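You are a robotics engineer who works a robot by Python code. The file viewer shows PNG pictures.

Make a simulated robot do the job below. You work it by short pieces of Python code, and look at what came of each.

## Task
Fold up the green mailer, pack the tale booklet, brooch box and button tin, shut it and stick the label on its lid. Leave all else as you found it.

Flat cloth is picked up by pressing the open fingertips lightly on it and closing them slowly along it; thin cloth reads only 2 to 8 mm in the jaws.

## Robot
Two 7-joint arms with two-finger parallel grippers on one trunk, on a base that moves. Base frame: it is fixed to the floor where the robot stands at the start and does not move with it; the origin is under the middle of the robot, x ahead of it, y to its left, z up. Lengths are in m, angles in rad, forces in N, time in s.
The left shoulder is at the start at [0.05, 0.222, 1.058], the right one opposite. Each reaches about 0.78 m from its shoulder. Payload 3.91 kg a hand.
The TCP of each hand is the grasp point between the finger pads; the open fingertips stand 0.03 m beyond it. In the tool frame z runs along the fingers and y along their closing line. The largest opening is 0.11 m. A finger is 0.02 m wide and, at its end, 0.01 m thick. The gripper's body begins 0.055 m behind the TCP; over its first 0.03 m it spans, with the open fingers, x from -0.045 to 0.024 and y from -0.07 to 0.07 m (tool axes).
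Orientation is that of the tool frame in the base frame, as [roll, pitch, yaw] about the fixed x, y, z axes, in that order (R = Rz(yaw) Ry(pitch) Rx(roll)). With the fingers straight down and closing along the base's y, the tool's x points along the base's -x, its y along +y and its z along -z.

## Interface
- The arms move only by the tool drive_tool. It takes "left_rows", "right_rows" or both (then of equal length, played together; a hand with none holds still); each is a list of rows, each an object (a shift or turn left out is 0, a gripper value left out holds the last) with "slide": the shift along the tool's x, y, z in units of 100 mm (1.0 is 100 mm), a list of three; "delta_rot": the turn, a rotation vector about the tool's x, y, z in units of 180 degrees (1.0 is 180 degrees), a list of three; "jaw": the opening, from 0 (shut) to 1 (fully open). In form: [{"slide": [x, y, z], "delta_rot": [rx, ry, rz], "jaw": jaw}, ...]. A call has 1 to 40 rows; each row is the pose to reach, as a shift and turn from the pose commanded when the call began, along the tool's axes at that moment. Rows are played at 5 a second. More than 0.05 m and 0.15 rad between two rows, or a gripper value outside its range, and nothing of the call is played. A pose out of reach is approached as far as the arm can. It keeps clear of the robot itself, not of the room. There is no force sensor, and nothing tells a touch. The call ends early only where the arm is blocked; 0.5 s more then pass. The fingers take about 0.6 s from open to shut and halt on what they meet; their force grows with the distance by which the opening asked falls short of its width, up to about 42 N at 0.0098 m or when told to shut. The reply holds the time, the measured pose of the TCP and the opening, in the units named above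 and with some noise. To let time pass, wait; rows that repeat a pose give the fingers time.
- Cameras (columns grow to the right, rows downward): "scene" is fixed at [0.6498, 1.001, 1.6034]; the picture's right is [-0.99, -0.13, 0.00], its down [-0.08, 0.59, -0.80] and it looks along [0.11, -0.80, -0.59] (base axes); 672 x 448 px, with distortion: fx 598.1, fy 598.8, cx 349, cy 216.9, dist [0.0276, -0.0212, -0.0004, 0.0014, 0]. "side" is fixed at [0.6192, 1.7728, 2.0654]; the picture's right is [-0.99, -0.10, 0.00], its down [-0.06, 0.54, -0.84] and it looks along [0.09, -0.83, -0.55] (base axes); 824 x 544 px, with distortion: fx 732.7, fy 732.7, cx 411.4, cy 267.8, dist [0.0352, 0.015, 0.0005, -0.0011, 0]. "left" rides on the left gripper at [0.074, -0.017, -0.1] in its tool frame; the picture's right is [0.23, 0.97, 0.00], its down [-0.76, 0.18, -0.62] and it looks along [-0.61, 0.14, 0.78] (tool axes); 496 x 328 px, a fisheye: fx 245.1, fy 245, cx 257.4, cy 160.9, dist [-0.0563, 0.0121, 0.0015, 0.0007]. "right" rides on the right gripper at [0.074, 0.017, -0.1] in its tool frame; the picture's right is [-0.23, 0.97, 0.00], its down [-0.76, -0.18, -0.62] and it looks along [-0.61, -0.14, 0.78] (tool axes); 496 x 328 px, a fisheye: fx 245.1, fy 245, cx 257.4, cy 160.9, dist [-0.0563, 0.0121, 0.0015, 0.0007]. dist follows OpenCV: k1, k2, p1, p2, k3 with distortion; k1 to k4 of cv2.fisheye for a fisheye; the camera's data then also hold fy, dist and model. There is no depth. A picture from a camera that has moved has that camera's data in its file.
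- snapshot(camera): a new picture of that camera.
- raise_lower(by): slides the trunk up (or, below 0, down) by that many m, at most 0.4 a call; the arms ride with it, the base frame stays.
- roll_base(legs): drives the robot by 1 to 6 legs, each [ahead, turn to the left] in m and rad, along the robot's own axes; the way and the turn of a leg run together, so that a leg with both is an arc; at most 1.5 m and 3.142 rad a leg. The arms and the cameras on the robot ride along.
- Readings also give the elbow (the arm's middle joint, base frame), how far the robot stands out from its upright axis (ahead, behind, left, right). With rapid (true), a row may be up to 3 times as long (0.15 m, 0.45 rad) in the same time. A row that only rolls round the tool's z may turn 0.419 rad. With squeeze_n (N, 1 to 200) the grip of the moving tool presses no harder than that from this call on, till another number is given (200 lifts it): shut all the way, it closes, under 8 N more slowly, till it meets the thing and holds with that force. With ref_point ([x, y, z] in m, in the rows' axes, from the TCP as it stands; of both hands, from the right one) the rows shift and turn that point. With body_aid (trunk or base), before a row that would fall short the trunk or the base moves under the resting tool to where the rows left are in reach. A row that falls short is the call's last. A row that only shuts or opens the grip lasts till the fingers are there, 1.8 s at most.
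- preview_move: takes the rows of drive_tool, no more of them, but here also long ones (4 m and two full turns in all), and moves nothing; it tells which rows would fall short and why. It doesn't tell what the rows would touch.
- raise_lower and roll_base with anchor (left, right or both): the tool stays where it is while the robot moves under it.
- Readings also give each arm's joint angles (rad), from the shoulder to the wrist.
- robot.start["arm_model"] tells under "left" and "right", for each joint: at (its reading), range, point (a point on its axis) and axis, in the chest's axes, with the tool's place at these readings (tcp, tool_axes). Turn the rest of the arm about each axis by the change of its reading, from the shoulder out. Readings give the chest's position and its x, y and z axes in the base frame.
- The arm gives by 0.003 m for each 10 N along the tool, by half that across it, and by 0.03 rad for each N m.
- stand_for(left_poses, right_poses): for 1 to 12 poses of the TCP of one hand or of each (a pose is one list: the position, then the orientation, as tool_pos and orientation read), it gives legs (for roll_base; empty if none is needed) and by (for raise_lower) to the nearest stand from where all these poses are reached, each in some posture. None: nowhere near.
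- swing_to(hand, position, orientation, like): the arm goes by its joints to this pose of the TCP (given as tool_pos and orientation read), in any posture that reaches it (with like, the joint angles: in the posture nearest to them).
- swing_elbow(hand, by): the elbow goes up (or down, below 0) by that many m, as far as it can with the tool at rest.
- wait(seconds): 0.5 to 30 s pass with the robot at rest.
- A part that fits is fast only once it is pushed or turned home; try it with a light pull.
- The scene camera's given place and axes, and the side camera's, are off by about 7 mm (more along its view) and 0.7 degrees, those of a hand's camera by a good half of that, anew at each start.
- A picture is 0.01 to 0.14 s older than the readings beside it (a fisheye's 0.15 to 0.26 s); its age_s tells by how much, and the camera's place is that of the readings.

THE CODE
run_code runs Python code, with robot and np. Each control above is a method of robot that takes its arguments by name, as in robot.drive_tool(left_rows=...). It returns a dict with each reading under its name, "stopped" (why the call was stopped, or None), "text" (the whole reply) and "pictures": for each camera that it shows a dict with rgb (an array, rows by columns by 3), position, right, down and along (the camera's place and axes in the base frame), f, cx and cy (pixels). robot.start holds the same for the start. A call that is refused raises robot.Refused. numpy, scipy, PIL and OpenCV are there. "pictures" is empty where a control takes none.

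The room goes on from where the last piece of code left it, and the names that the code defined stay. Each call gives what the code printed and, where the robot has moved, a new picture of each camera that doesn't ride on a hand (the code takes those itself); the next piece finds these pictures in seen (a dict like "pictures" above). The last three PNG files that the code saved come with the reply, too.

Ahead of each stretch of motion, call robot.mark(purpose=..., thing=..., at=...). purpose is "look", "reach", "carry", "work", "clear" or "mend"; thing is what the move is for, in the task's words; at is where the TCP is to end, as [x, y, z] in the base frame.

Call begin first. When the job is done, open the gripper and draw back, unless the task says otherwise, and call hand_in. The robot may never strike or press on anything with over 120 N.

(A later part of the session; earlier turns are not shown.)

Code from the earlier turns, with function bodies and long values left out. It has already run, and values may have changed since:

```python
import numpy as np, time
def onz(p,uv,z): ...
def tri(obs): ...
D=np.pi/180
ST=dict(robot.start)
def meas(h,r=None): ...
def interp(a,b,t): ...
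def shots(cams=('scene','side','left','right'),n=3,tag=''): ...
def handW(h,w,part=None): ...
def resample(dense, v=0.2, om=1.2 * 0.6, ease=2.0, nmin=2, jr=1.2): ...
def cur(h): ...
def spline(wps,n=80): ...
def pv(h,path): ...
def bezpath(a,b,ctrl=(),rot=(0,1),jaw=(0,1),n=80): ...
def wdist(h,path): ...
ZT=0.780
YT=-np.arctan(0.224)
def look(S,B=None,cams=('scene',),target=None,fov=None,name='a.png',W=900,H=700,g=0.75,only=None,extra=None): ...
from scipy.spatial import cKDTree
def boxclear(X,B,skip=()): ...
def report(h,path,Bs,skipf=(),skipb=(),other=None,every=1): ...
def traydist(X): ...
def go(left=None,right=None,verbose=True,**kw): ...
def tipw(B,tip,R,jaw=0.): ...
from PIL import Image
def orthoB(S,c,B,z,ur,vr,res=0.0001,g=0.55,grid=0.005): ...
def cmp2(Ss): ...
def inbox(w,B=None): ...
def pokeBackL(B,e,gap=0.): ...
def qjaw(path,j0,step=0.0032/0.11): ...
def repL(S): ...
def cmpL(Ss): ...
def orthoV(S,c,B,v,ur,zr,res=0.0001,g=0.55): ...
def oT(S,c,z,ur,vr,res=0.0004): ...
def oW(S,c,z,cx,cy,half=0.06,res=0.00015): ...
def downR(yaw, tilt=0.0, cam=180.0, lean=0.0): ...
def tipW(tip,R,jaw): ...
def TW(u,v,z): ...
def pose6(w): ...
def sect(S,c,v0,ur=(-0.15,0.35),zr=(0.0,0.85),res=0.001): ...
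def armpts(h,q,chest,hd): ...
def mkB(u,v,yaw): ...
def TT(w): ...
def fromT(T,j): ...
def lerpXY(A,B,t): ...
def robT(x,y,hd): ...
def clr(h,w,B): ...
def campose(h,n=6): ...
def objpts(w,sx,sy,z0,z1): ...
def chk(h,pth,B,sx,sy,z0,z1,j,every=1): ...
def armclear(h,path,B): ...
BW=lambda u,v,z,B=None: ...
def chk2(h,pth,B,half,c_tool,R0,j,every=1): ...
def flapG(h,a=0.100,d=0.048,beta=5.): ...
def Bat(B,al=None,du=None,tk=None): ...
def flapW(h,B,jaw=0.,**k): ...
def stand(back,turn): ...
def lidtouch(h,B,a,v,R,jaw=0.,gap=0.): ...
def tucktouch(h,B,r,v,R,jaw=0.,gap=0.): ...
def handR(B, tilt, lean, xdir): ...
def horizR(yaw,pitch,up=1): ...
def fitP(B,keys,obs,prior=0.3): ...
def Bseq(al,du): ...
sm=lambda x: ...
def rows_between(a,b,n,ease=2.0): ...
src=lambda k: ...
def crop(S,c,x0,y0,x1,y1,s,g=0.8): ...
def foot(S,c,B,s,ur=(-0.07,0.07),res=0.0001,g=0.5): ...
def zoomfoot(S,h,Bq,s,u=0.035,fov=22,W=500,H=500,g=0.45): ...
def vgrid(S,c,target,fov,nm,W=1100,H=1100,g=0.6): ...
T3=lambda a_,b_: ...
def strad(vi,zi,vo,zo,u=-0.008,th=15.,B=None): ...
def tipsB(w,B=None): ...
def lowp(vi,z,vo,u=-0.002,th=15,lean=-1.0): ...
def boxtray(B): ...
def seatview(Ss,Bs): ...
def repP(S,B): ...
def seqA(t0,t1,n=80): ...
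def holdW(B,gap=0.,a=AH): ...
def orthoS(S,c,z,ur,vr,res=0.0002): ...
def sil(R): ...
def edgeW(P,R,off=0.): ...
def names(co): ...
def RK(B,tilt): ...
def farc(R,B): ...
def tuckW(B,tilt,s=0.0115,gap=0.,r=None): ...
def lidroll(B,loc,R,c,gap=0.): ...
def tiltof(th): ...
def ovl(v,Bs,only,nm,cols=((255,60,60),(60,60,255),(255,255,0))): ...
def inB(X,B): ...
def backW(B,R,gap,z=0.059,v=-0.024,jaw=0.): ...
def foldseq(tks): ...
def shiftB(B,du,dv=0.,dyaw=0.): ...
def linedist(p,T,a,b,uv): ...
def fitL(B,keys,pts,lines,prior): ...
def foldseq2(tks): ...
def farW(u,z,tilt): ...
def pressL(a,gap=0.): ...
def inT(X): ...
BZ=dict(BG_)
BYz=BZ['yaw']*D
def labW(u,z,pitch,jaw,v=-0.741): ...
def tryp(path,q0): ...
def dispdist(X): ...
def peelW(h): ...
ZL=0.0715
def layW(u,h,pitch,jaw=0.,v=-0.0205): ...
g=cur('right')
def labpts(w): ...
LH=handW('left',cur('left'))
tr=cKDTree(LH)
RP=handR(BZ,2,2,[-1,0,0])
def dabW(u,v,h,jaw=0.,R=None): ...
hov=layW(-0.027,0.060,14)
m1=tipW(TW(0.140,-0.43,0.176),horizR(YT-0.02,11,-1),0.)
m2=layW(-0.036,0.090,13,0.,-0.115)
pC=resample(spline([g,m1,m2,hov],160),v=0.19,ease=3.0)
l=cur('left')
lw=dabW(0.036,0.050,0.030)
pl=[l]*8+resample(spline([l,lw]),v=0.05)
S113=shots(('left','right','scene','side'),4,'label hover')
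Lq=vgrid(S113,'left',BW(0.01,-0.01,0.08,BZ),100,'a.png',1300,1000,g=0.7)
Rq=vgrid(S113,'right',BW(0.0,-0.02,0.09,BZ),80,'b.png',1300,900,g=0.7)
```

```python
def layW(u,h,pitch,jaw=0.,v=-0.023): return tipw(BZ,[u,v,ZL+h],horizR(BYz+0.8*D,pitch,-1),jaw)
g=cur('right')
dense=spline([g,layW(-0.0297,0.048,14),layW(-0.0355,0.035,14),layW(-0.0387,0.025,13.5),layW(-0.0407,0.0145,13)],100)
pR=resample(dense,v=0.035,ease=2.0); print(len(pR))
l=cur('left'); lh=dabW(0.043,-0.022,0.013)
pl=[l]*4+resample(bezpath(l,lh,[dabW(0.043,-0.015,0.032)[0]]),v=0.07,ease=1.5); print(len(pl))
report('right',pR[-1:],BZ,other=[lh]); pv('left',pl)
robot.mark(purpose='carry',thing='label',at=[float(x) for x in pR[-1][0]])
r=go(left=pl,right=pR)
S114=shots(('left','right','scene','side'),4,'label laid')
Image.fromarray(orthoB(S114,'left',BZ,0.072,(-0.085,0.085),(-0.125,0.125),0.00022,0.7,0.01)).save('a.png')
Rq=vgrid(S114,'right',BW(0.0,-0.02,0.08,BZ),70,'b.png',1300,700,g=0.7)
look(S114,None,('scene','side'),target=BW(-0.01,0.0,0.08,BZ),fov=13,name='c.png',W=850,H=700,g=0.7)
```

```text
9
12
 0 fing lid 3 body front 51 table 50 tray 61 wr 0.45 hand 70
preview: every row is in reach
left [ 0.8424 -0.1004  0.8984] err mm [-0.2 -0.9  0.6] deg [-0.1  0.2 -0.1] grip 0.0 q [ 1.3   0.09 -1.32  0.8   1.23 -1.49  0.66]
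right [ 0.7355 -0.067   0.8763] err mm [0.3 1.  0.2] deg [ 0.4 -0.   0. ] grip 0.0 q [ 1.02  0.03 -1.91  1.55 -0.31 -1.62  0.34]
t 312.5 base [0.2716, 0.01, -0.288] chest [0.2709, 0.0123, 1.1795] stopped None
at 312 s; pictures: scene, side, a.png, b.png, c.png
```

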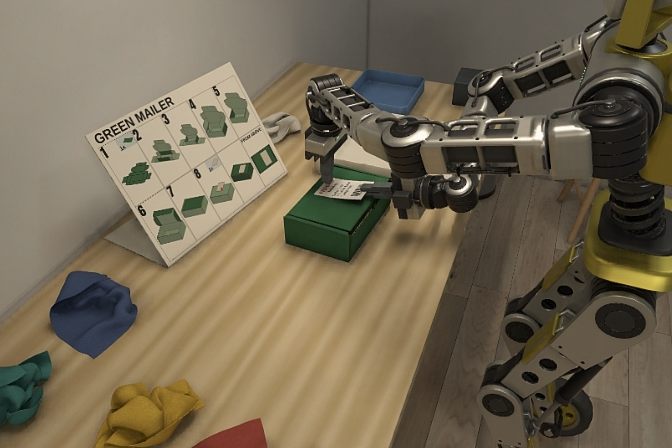

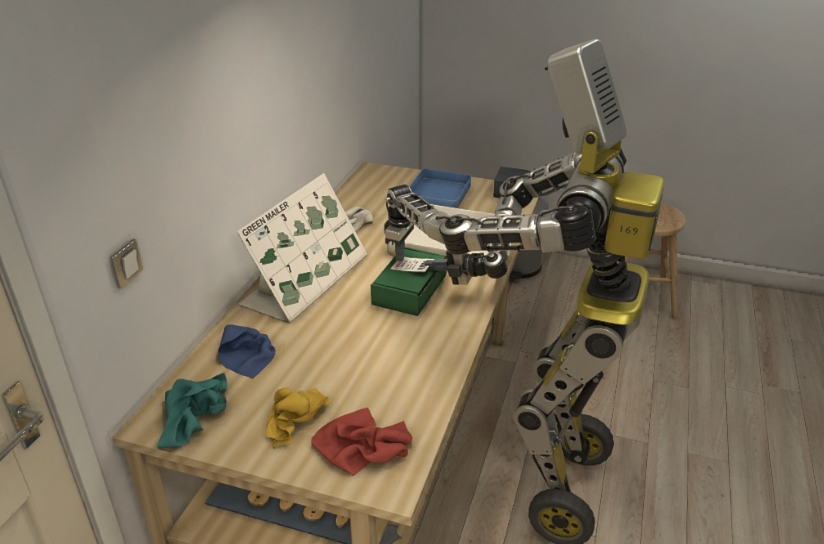

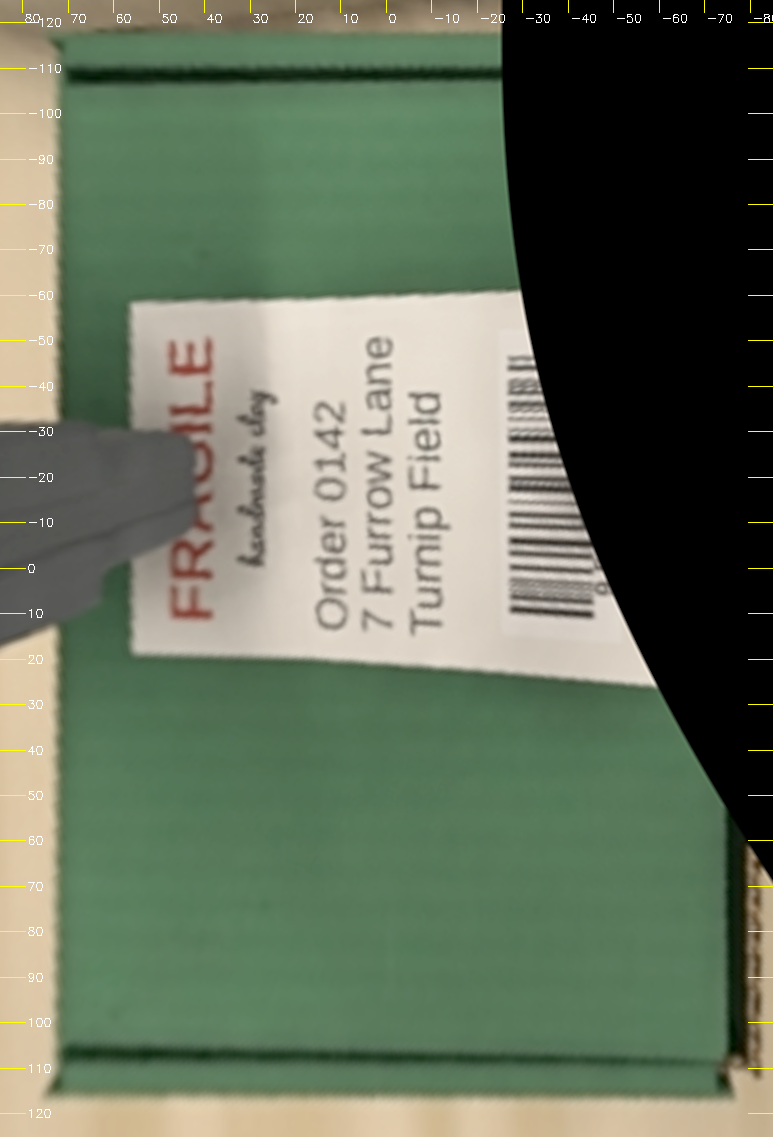

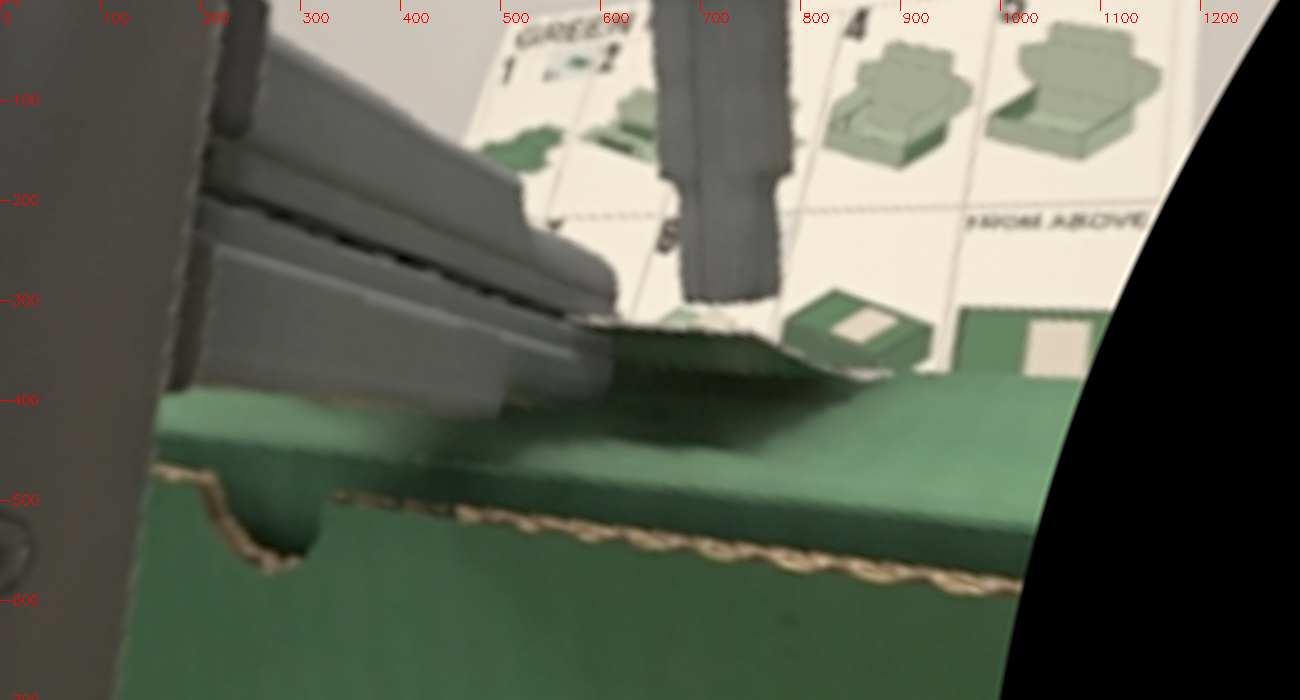

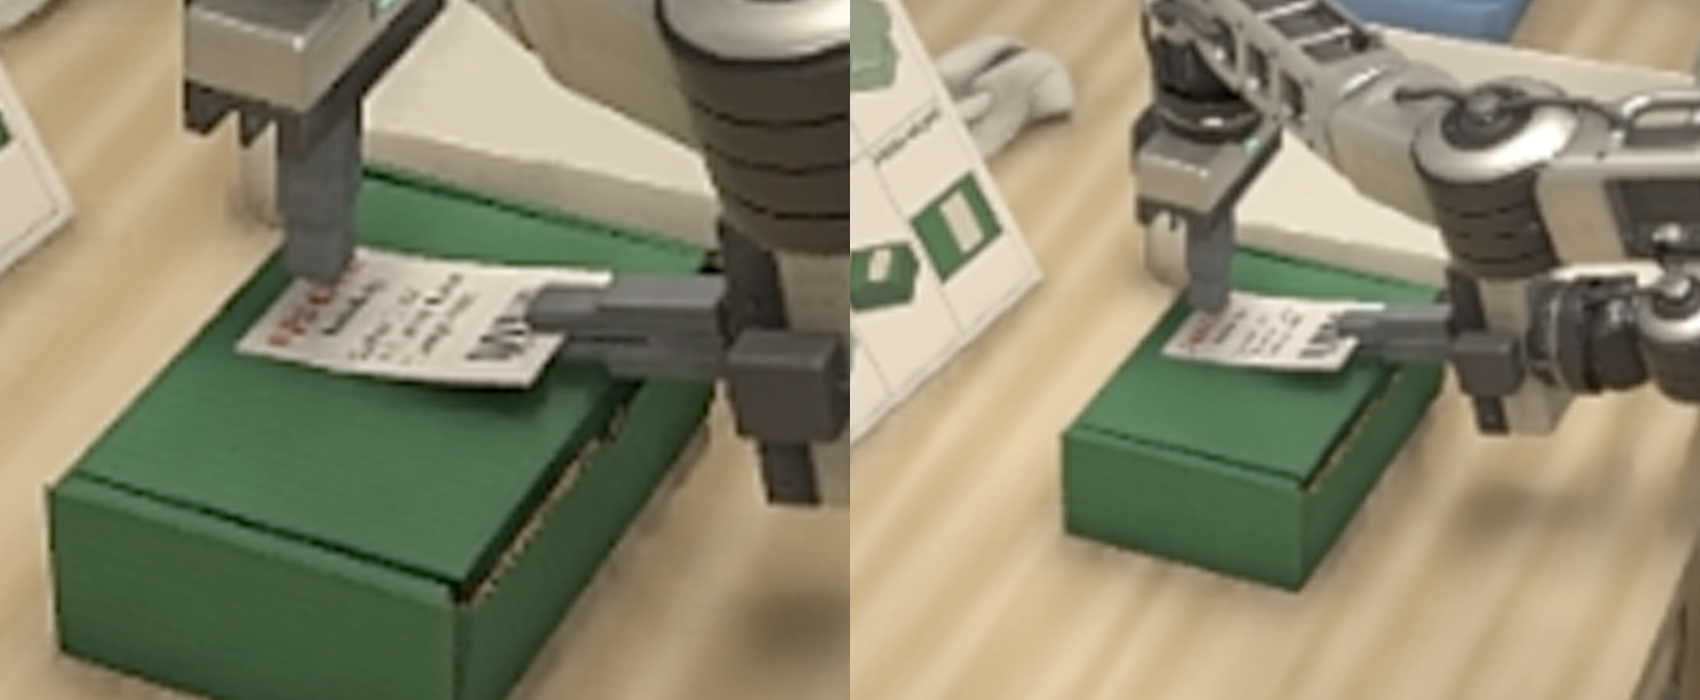

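```python
l=cur('left'); lp=dabW(0.043,-0.021,-0.0045)
robot.mark(purpose='work',thing='label',at=[float(x) for x in lp[0]])
r=go(left=resample(spline([l,lp]),v=0.03,ease=1.2))
g=cur('right'); go1=(g[0]+[0,0,0.002],g[1],0.065); go2=(go1[0]-0.03*g[1][:,2],g[1],0.065)
robot.mark(purpose='clear',thing='label',at=[float(x) for x in go2[0]])
r=go(right=[go1,go1]+resample(spline([go1,go2]),v=0.045,ease=1.2))
S115=shots(('left','right','scene','side'),3,'label released')
Image.fromarray(orthoB(S115,'left',BZ,0.072,(-0.085,0.085),(-0.125,0.125),0.00025,0.7,0.01)).save('a.png')
Rq=vgrid(S115,'right',BW(-0.02,-0.02,0.08,BZ),70,'b.png',1300,700,g=0.7)
look(S115,None,('scene','side'),target=BW(-0.01,0.0,0.08,BZ),fov=13,name='c.png',W=850,H=700,g=0.7)
```

```text
left [ 0.8424 -0.0978  0.8865] err mm [-0.5  0.8  6.2] deg [-0.1  0.1 -0.2] grip 0.0 q [ 1.28  0.08 -1.32  0.78  1.22 -1.46  0.65]
right [ 0.7343 -0.0675  0.8768] err mm [-0.9  0.5  0.7] deg [ 0.3 -0.   0. ] grip 0.0 q [ 1.02  0.03 -1.91  1.54 -0.31 -1.62  0.34]
t 313.6 base [0.2716, 0.01, -0.288] chest [0.2707, 0.0117, 1.1812] stopped None
left [ 0.8424 -0.0978  0.8864] err mm [-0.5  0.8  6.1] deg [-0.2  0.1 -0.2] grip 0.0 q [ 1.28  0.09 -1.32  0.78  1.22 -1.46  0.65]
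right [ 0.7075 -0.0581  0.885 ] err mm [0.3 1.5 0.2] deg [ 0.3 -0.1  0. ] grip 0.0062 q [ 1.    0.04 -1.92  1.64 -0.34 -1.72  0.31]
t 315.4 base [0.2716, 0.01, -0.288] chest [0.2707, 0.0117, 1.181] stopped None
at 315 s; pictures: scene, side, a.png, b.png, c.png
```

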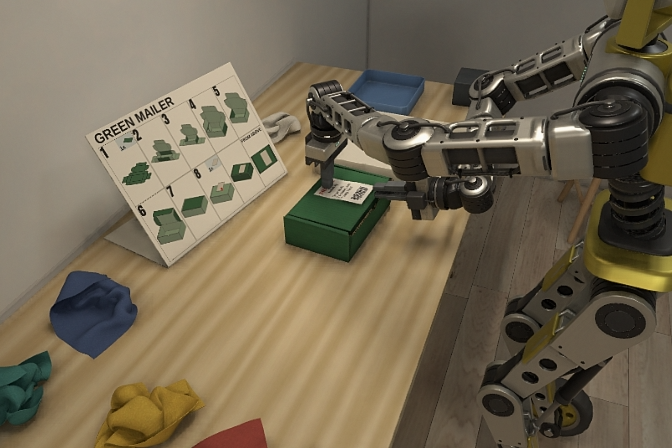

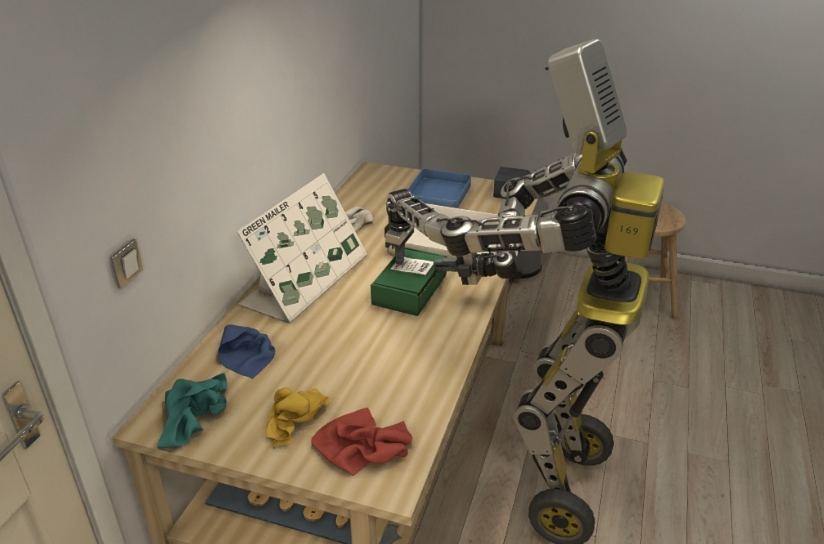

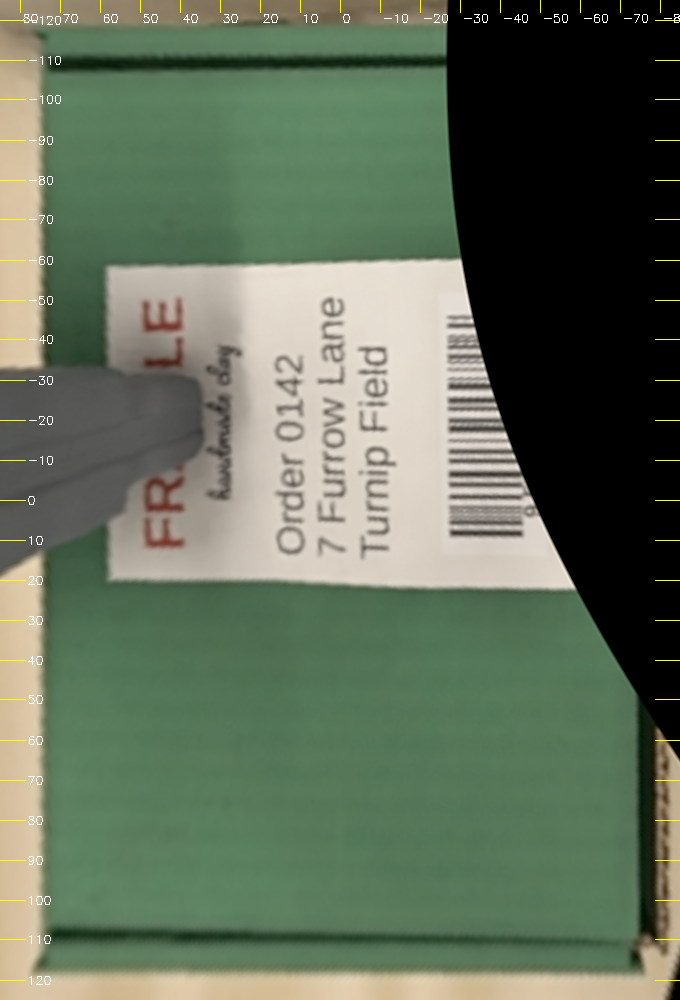

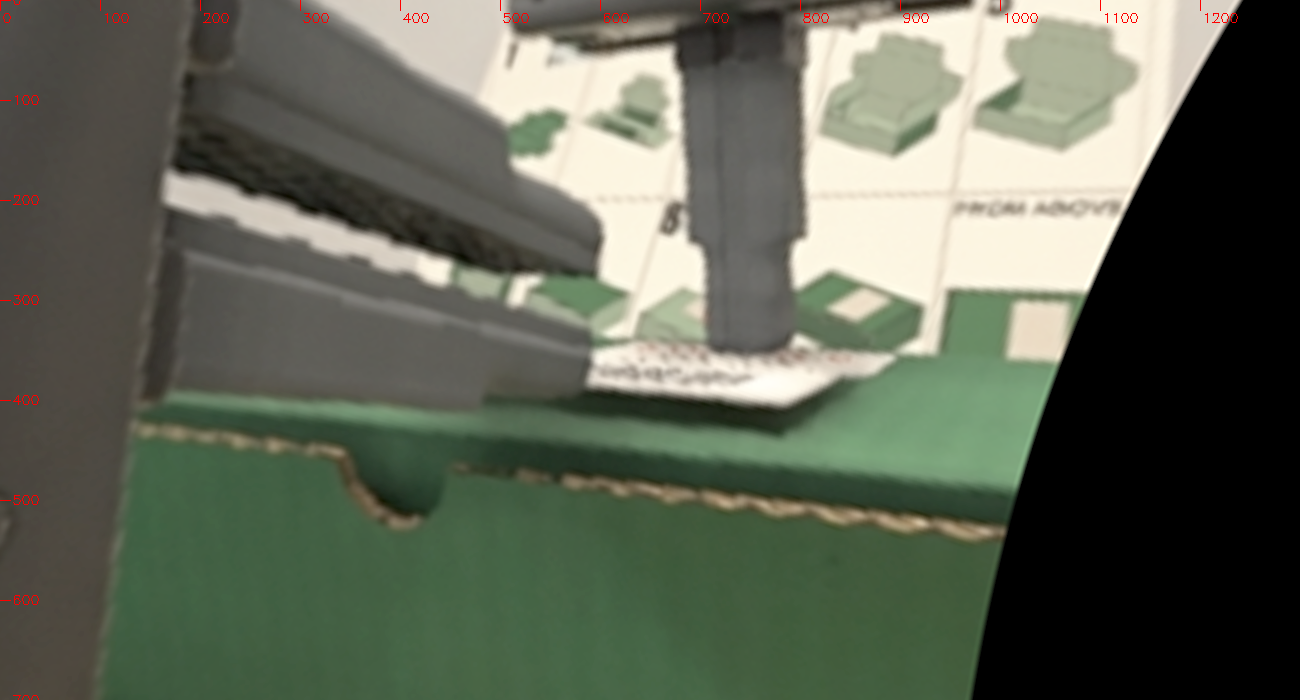

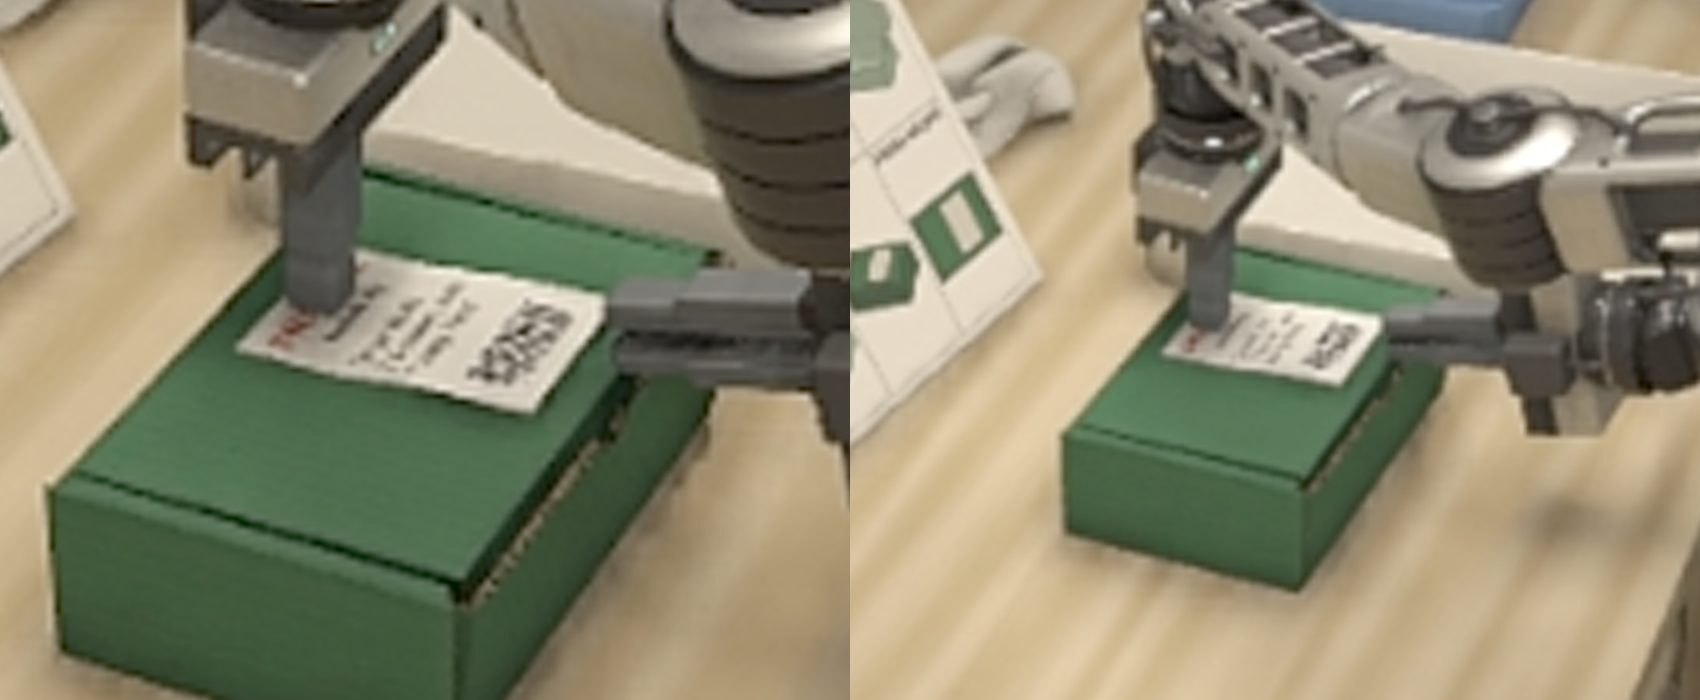

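```python
RF=handR(BZ,0.3,0.,[-1,0,0])
def dabs(u0,v0,pts,R0,jaw=0.,hd=-0.004):
    rows=[]; R=R0
    for (u,v) in pts:
        Rm=interp((np.zeros(3),R),(np.zeros(3),RF),0.5)[1]
        rows+=[dabW(u0,v0,0.0045,jaw,R),dabW(u0+0.35*(u-u0),v0+0.35*(v-v0),0.009,jaw,Rm),dabW(u0+0.92*(u-u0),v0+0.92*(v-v0),0.008,jaw,RF),dabW(u,v,0.0025,jaw,RF),dabW(u,v,hd,jaw,RF),dabW(u,v,hd,jaw,RF)]
        u0,v0,R=u,v,RF
    return rows
pd_=dabs(0.043,-0.021,[(u,-0.020) for u in (0.026,0.008,-0.010,-0.028,-0.046)],RP)
g=cur('right'); rb=tipw(BZ,[-0.150,-0.055,ZL+0.028],g[1],0.7)
pr_=qjaw(resample(spline([g,(g[0]-0.025*g[1][:,2],g[1],0.15),rb]),v=0.08),g[2])
print([(i,int(cKDTree(handW('right',pr_[min(i,len(pr_)-1)])).query(handW('left',w))[0].min()*1e3)) for i,w in list(enumerate(pd_))[::4]+[(29,pd_[-1])]])
report('right',pr_[::3]+pr_[-1:],BZ)
t1=pv('left',pd_); t2=pv('right',pr_)
if 'every' in t1 and 'every' in t2:
    robot.mark(purpose='work',thing='label',at=[float(x) for x in pd_[-1][0]])
    r=go(left=pd_,right=pr_)
    S116=shots(('left','right','scene','side'),4,'label dabbed')
    Rq=vgrid(S116,'right',BW(-0.02,-0.02,0.075,BZ),44,'b.png',1400,700,g=0.7)
    look(S116,None,('scene','side'),target=BW(-0.01,0.0,0.08,BZ),fov=13,name='c.png',W=850,H=700,g=0.7)
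    Image.fromarray(orthoB(S116,'left',BZ,0.0728,(-0.095,0.085),(-0.125,0.125),0.00025,0.7,0.01)).save('a.png')
```

```text
[(0, 86), (4, 74), (8, 83), (12, 80), (16, 61), (20, 60), (24, 57), (28, 42), (29, 42)]
 0 fing lid 9 body front 85 table 60 tray 68 wr 0.43
 1 fing front 38 body front 124 table 64 tray 73 wr 0.40
 2 fing front 76 body front 158 table 55 tray 77 wr 0.38
 3 fing front 79 body front 161 table 55 tray 78 wr 0.37
preview: every row is in reach
preview: every row is in reach
left [ 0.7587 -0.0715  0.8869] err mm [-0.2  0.5  6.1] deg [-0.   0.1 -0.1] grip 0.0 q [ 1.21  0.31 -1.37  1.35  1.21 -1.57  0.99]
right [ 0.6189 -0.0654  0.8903] err mm [-2.4  0.1  0.7] deg [0.2 0.  0.3] grip 0.0771 q [ 0.89  0.12 -1.97  1.91 -0.5  -1.94  0.25]
t 321.6 base [0.2716, 0.01, -0.288] chest [0.2709, 0.0128, 1.1812] stopped None
at 322 s; pictures: scene, side, b.png, c.png, a.png
```

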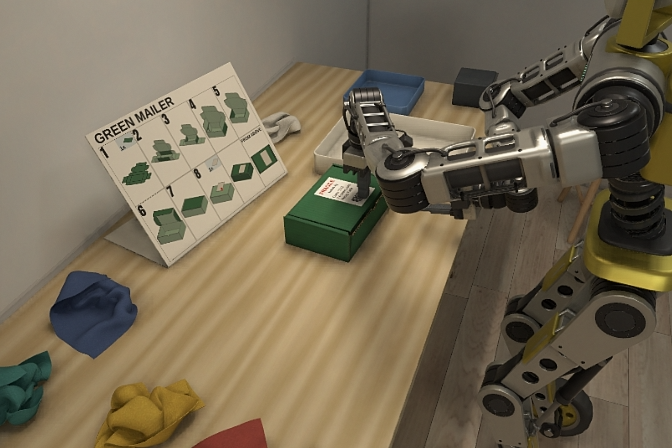

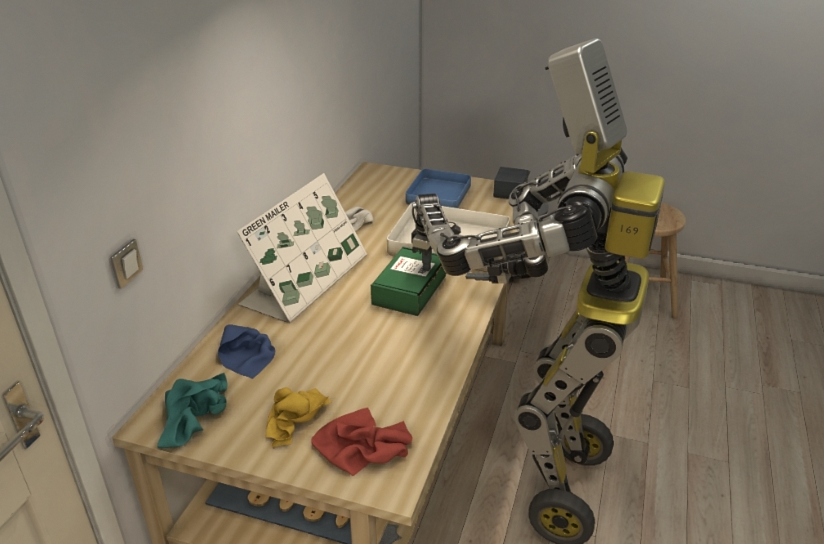

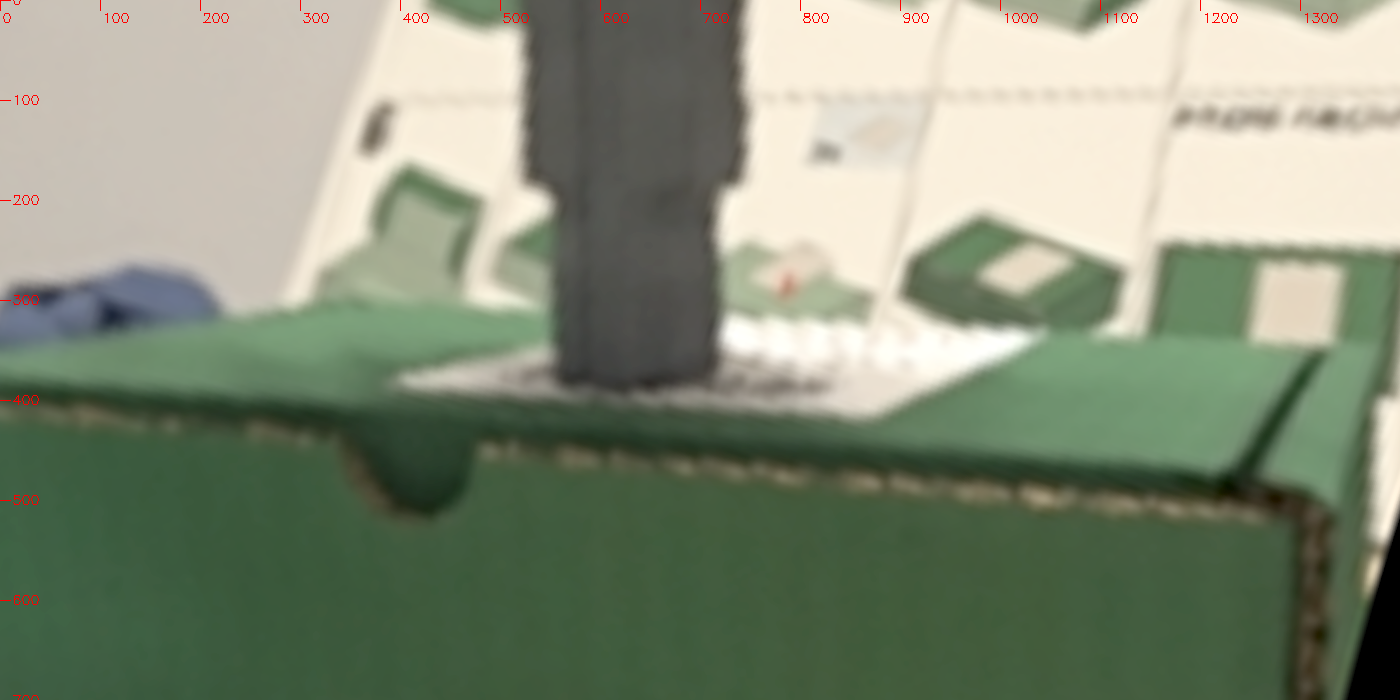

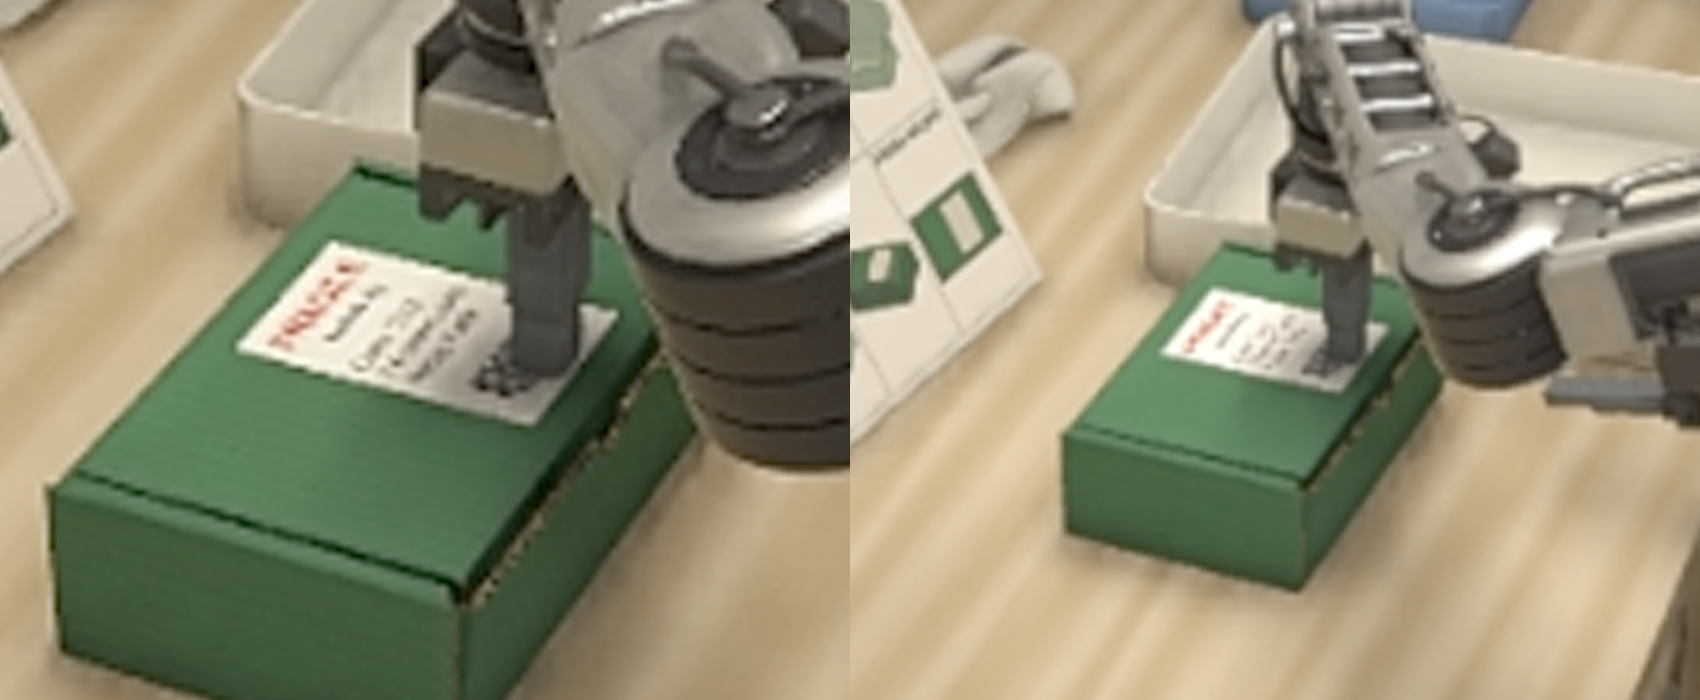

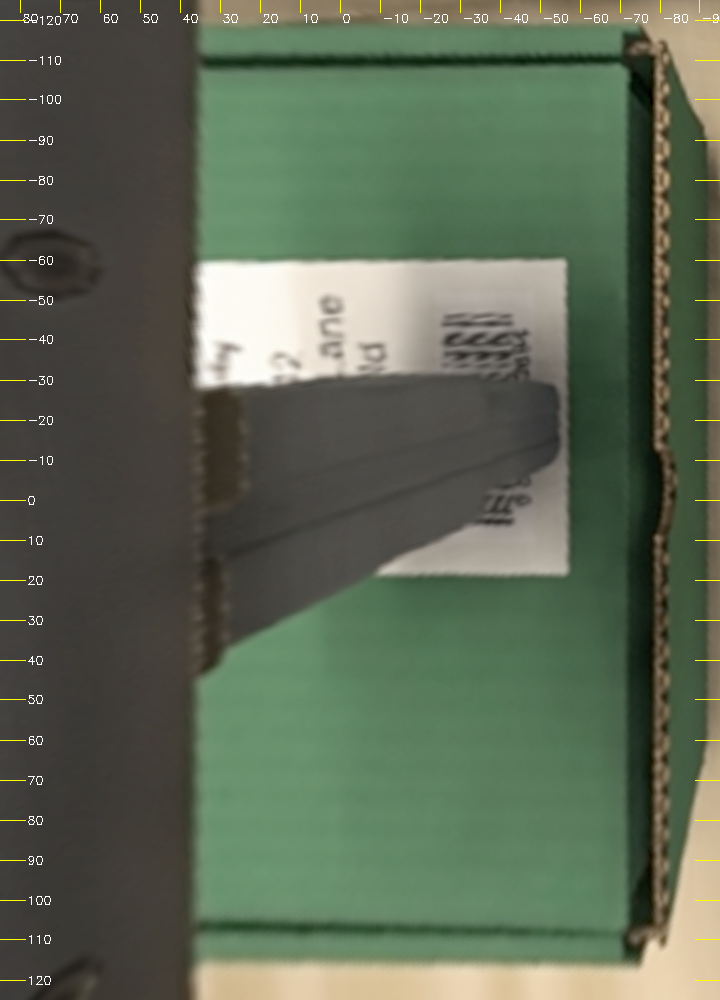

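```python
JW=0.47
rows=[dabW(-0.046,-0.020,0.005,0.,RF),dabW(-0.046,-0.0203,0.009,JW,RF),dabW(-0.046,-0.0205,0.009,JW,RF),dabW(-0.046,-0.0205,0.007,JW,RF),dabW(-0.046,-0.0205,0.0025,JW,RF),dabW(-0.046,-0.0205,-0.0045,JW,RF),dabW(-0.046,-0.0205,-0.0045,JW,RF)]
rows+=dabs(-0.046,-0.0205,[(u,-0.0205) for u in (-0.014,0.017,0.047)],RF,JW,-0.0045)
rows+=[rows[-1]]
print(len(rows),wdist('left',rows[-1:]))
t1=pv('left',rows)
if 'every' in t1:
    robot.mark(purpose='work',thing='label',at=[float(x) for x in rows[-1][0]])
    r=go(left=rows)
    S117=shots(('left','right','scene'),4,'label edges')
    Rq=vgrid(S117,'right',BW(-0.02,-0.02,0.075,BZ),44,'b.png',1400,700,g=0.7)
    Image.fromarray(orthoB(S117,'left',BZ,0.0728,(-0.095,0.085),(-0.125,0.125),0.00025,0.7,0.01)).save('a.png')
```

```text
26 [0.57]
preview: every row is in reach
left [ 0.8482 -0.1008  0.8847] err mm [ 0.8 -0.2  4.4] deg [ 0.1  0.2 -0.1] grip 0.0515 q [ 1.31  0.   -1.35  0.62  1.24 -1.48  0.58]
right [ 0.6189 -0.0655  0.8903] err mm [-2.4  0.   0.7] deg [0.2 0.  0.3] grip 0.0771 q [ 0.89  0.12 -1.97  1.91 -0.5  -1.94  0.25]
t 326.8 base [0.2716, 0.01, -0.288] chest [0.2703, 0.0119, 1.18] stopped None
at 327 s; pictures: scene, side, b.png, a.png
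```

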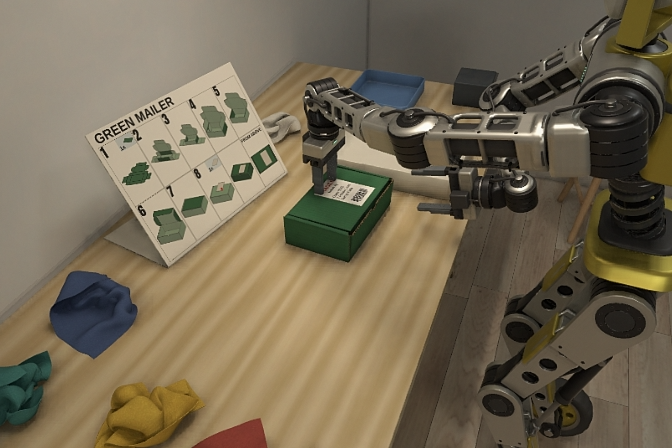

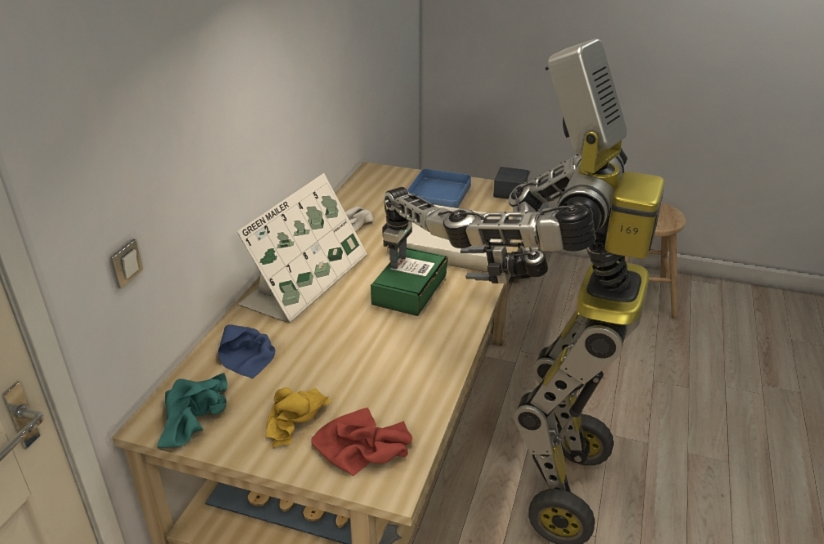

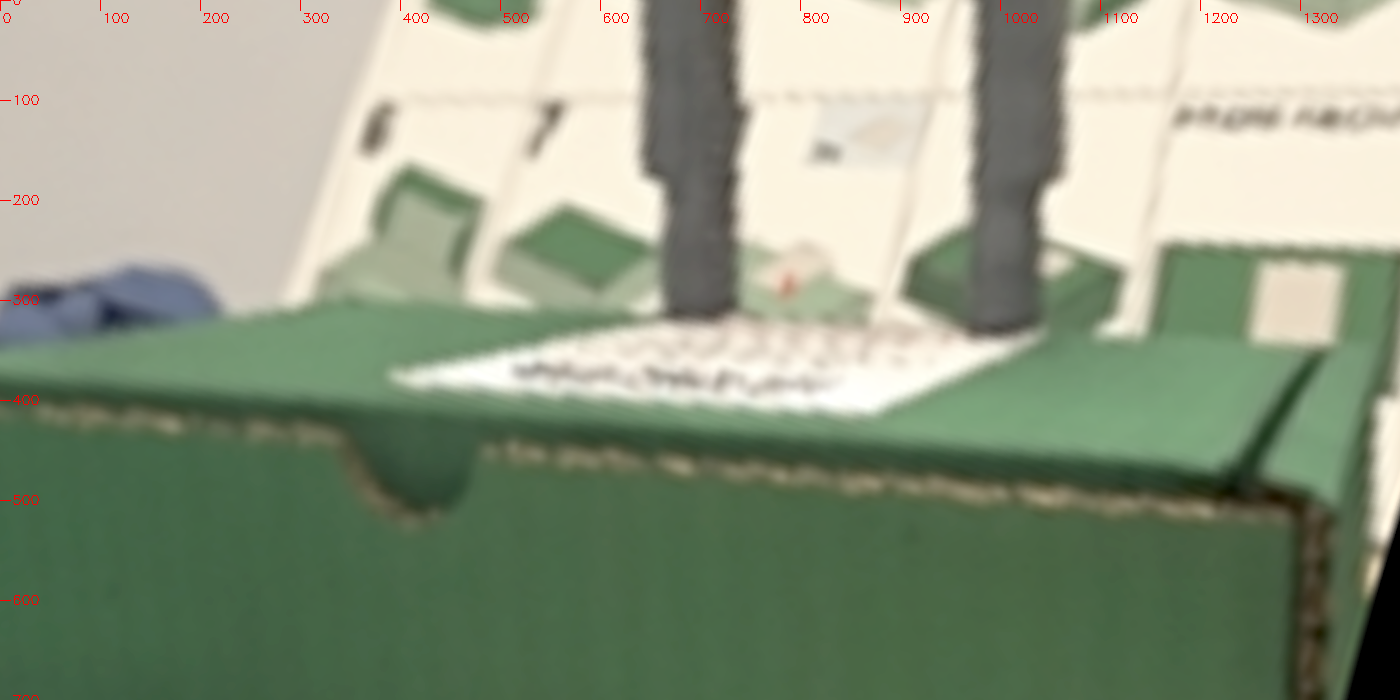

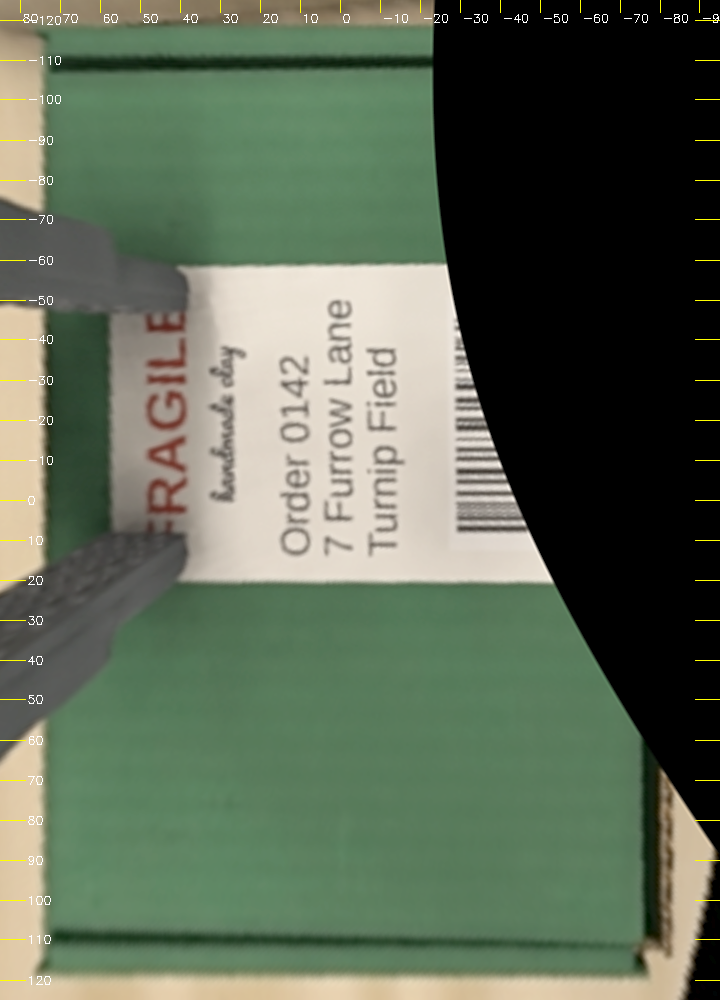

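```python
l=cur('left'); fin=dabW(-0.055,0.130,0.125,1.0,handR(BZ,10,0,[-1,0,0]))
pl=qjaw(resample(spline([l,dabW(0.046,-0.0195,0.018,JW,RF),dabW(0.01,0.03,0.075,0.75,handR(BZ,5,0,[-1,0,0])),fin],100),v=0.14,ease=2.5),JW); print(len(pl))
pv('left',pl)
robot.mark(purpose='clear',thing='mailer',at=[float(x) for x in fin[0]])
r=go(left=pl)
S118=shots(('left','right','scene','side'),6,'final')
Image.fromarray(orthoB(S118,'left',BZ,0.0728,(-0.10,0.09),(-0.13,0.13),0.00028,0.7,0.01)).save('a.png')
Rq=vgrid(S118,'right',BW(-0.04,0.0,0.05,BZ),70,'b.png',1400,800,g=0.7)
look(S118,None,('scene','side'),target=BW(-0.01,0.0,0.05,BZ),fov=14,name='c.png',W=850,H=750,g=0.7)
```

```text
12
preview: every row is in reach
left [0.7922 0.0762 1.0103] err mm [1.4 0.9 0.9] deg [-0.2  0.3 -0.3] grip 0.1098 q [ 1.33  0.81 -1.2   1.78  1.31 -1.68  0.89]
right [ 0.6193 -0.0658  0.8901] err mm [-2.  -0.3  0.5] deg [0.2 0.  0.3] grip 0.0771 q [ 0.88  0.12 -1.97  1.9  -0.5  -1.94  0.25]
t 329.7 base [0.2716, 0.01, -0.288] chest [0.2721, 0.0124, 1.1822] stopped None
at 330 s; pictures: scene, side, a.png, b.png, c.png
```

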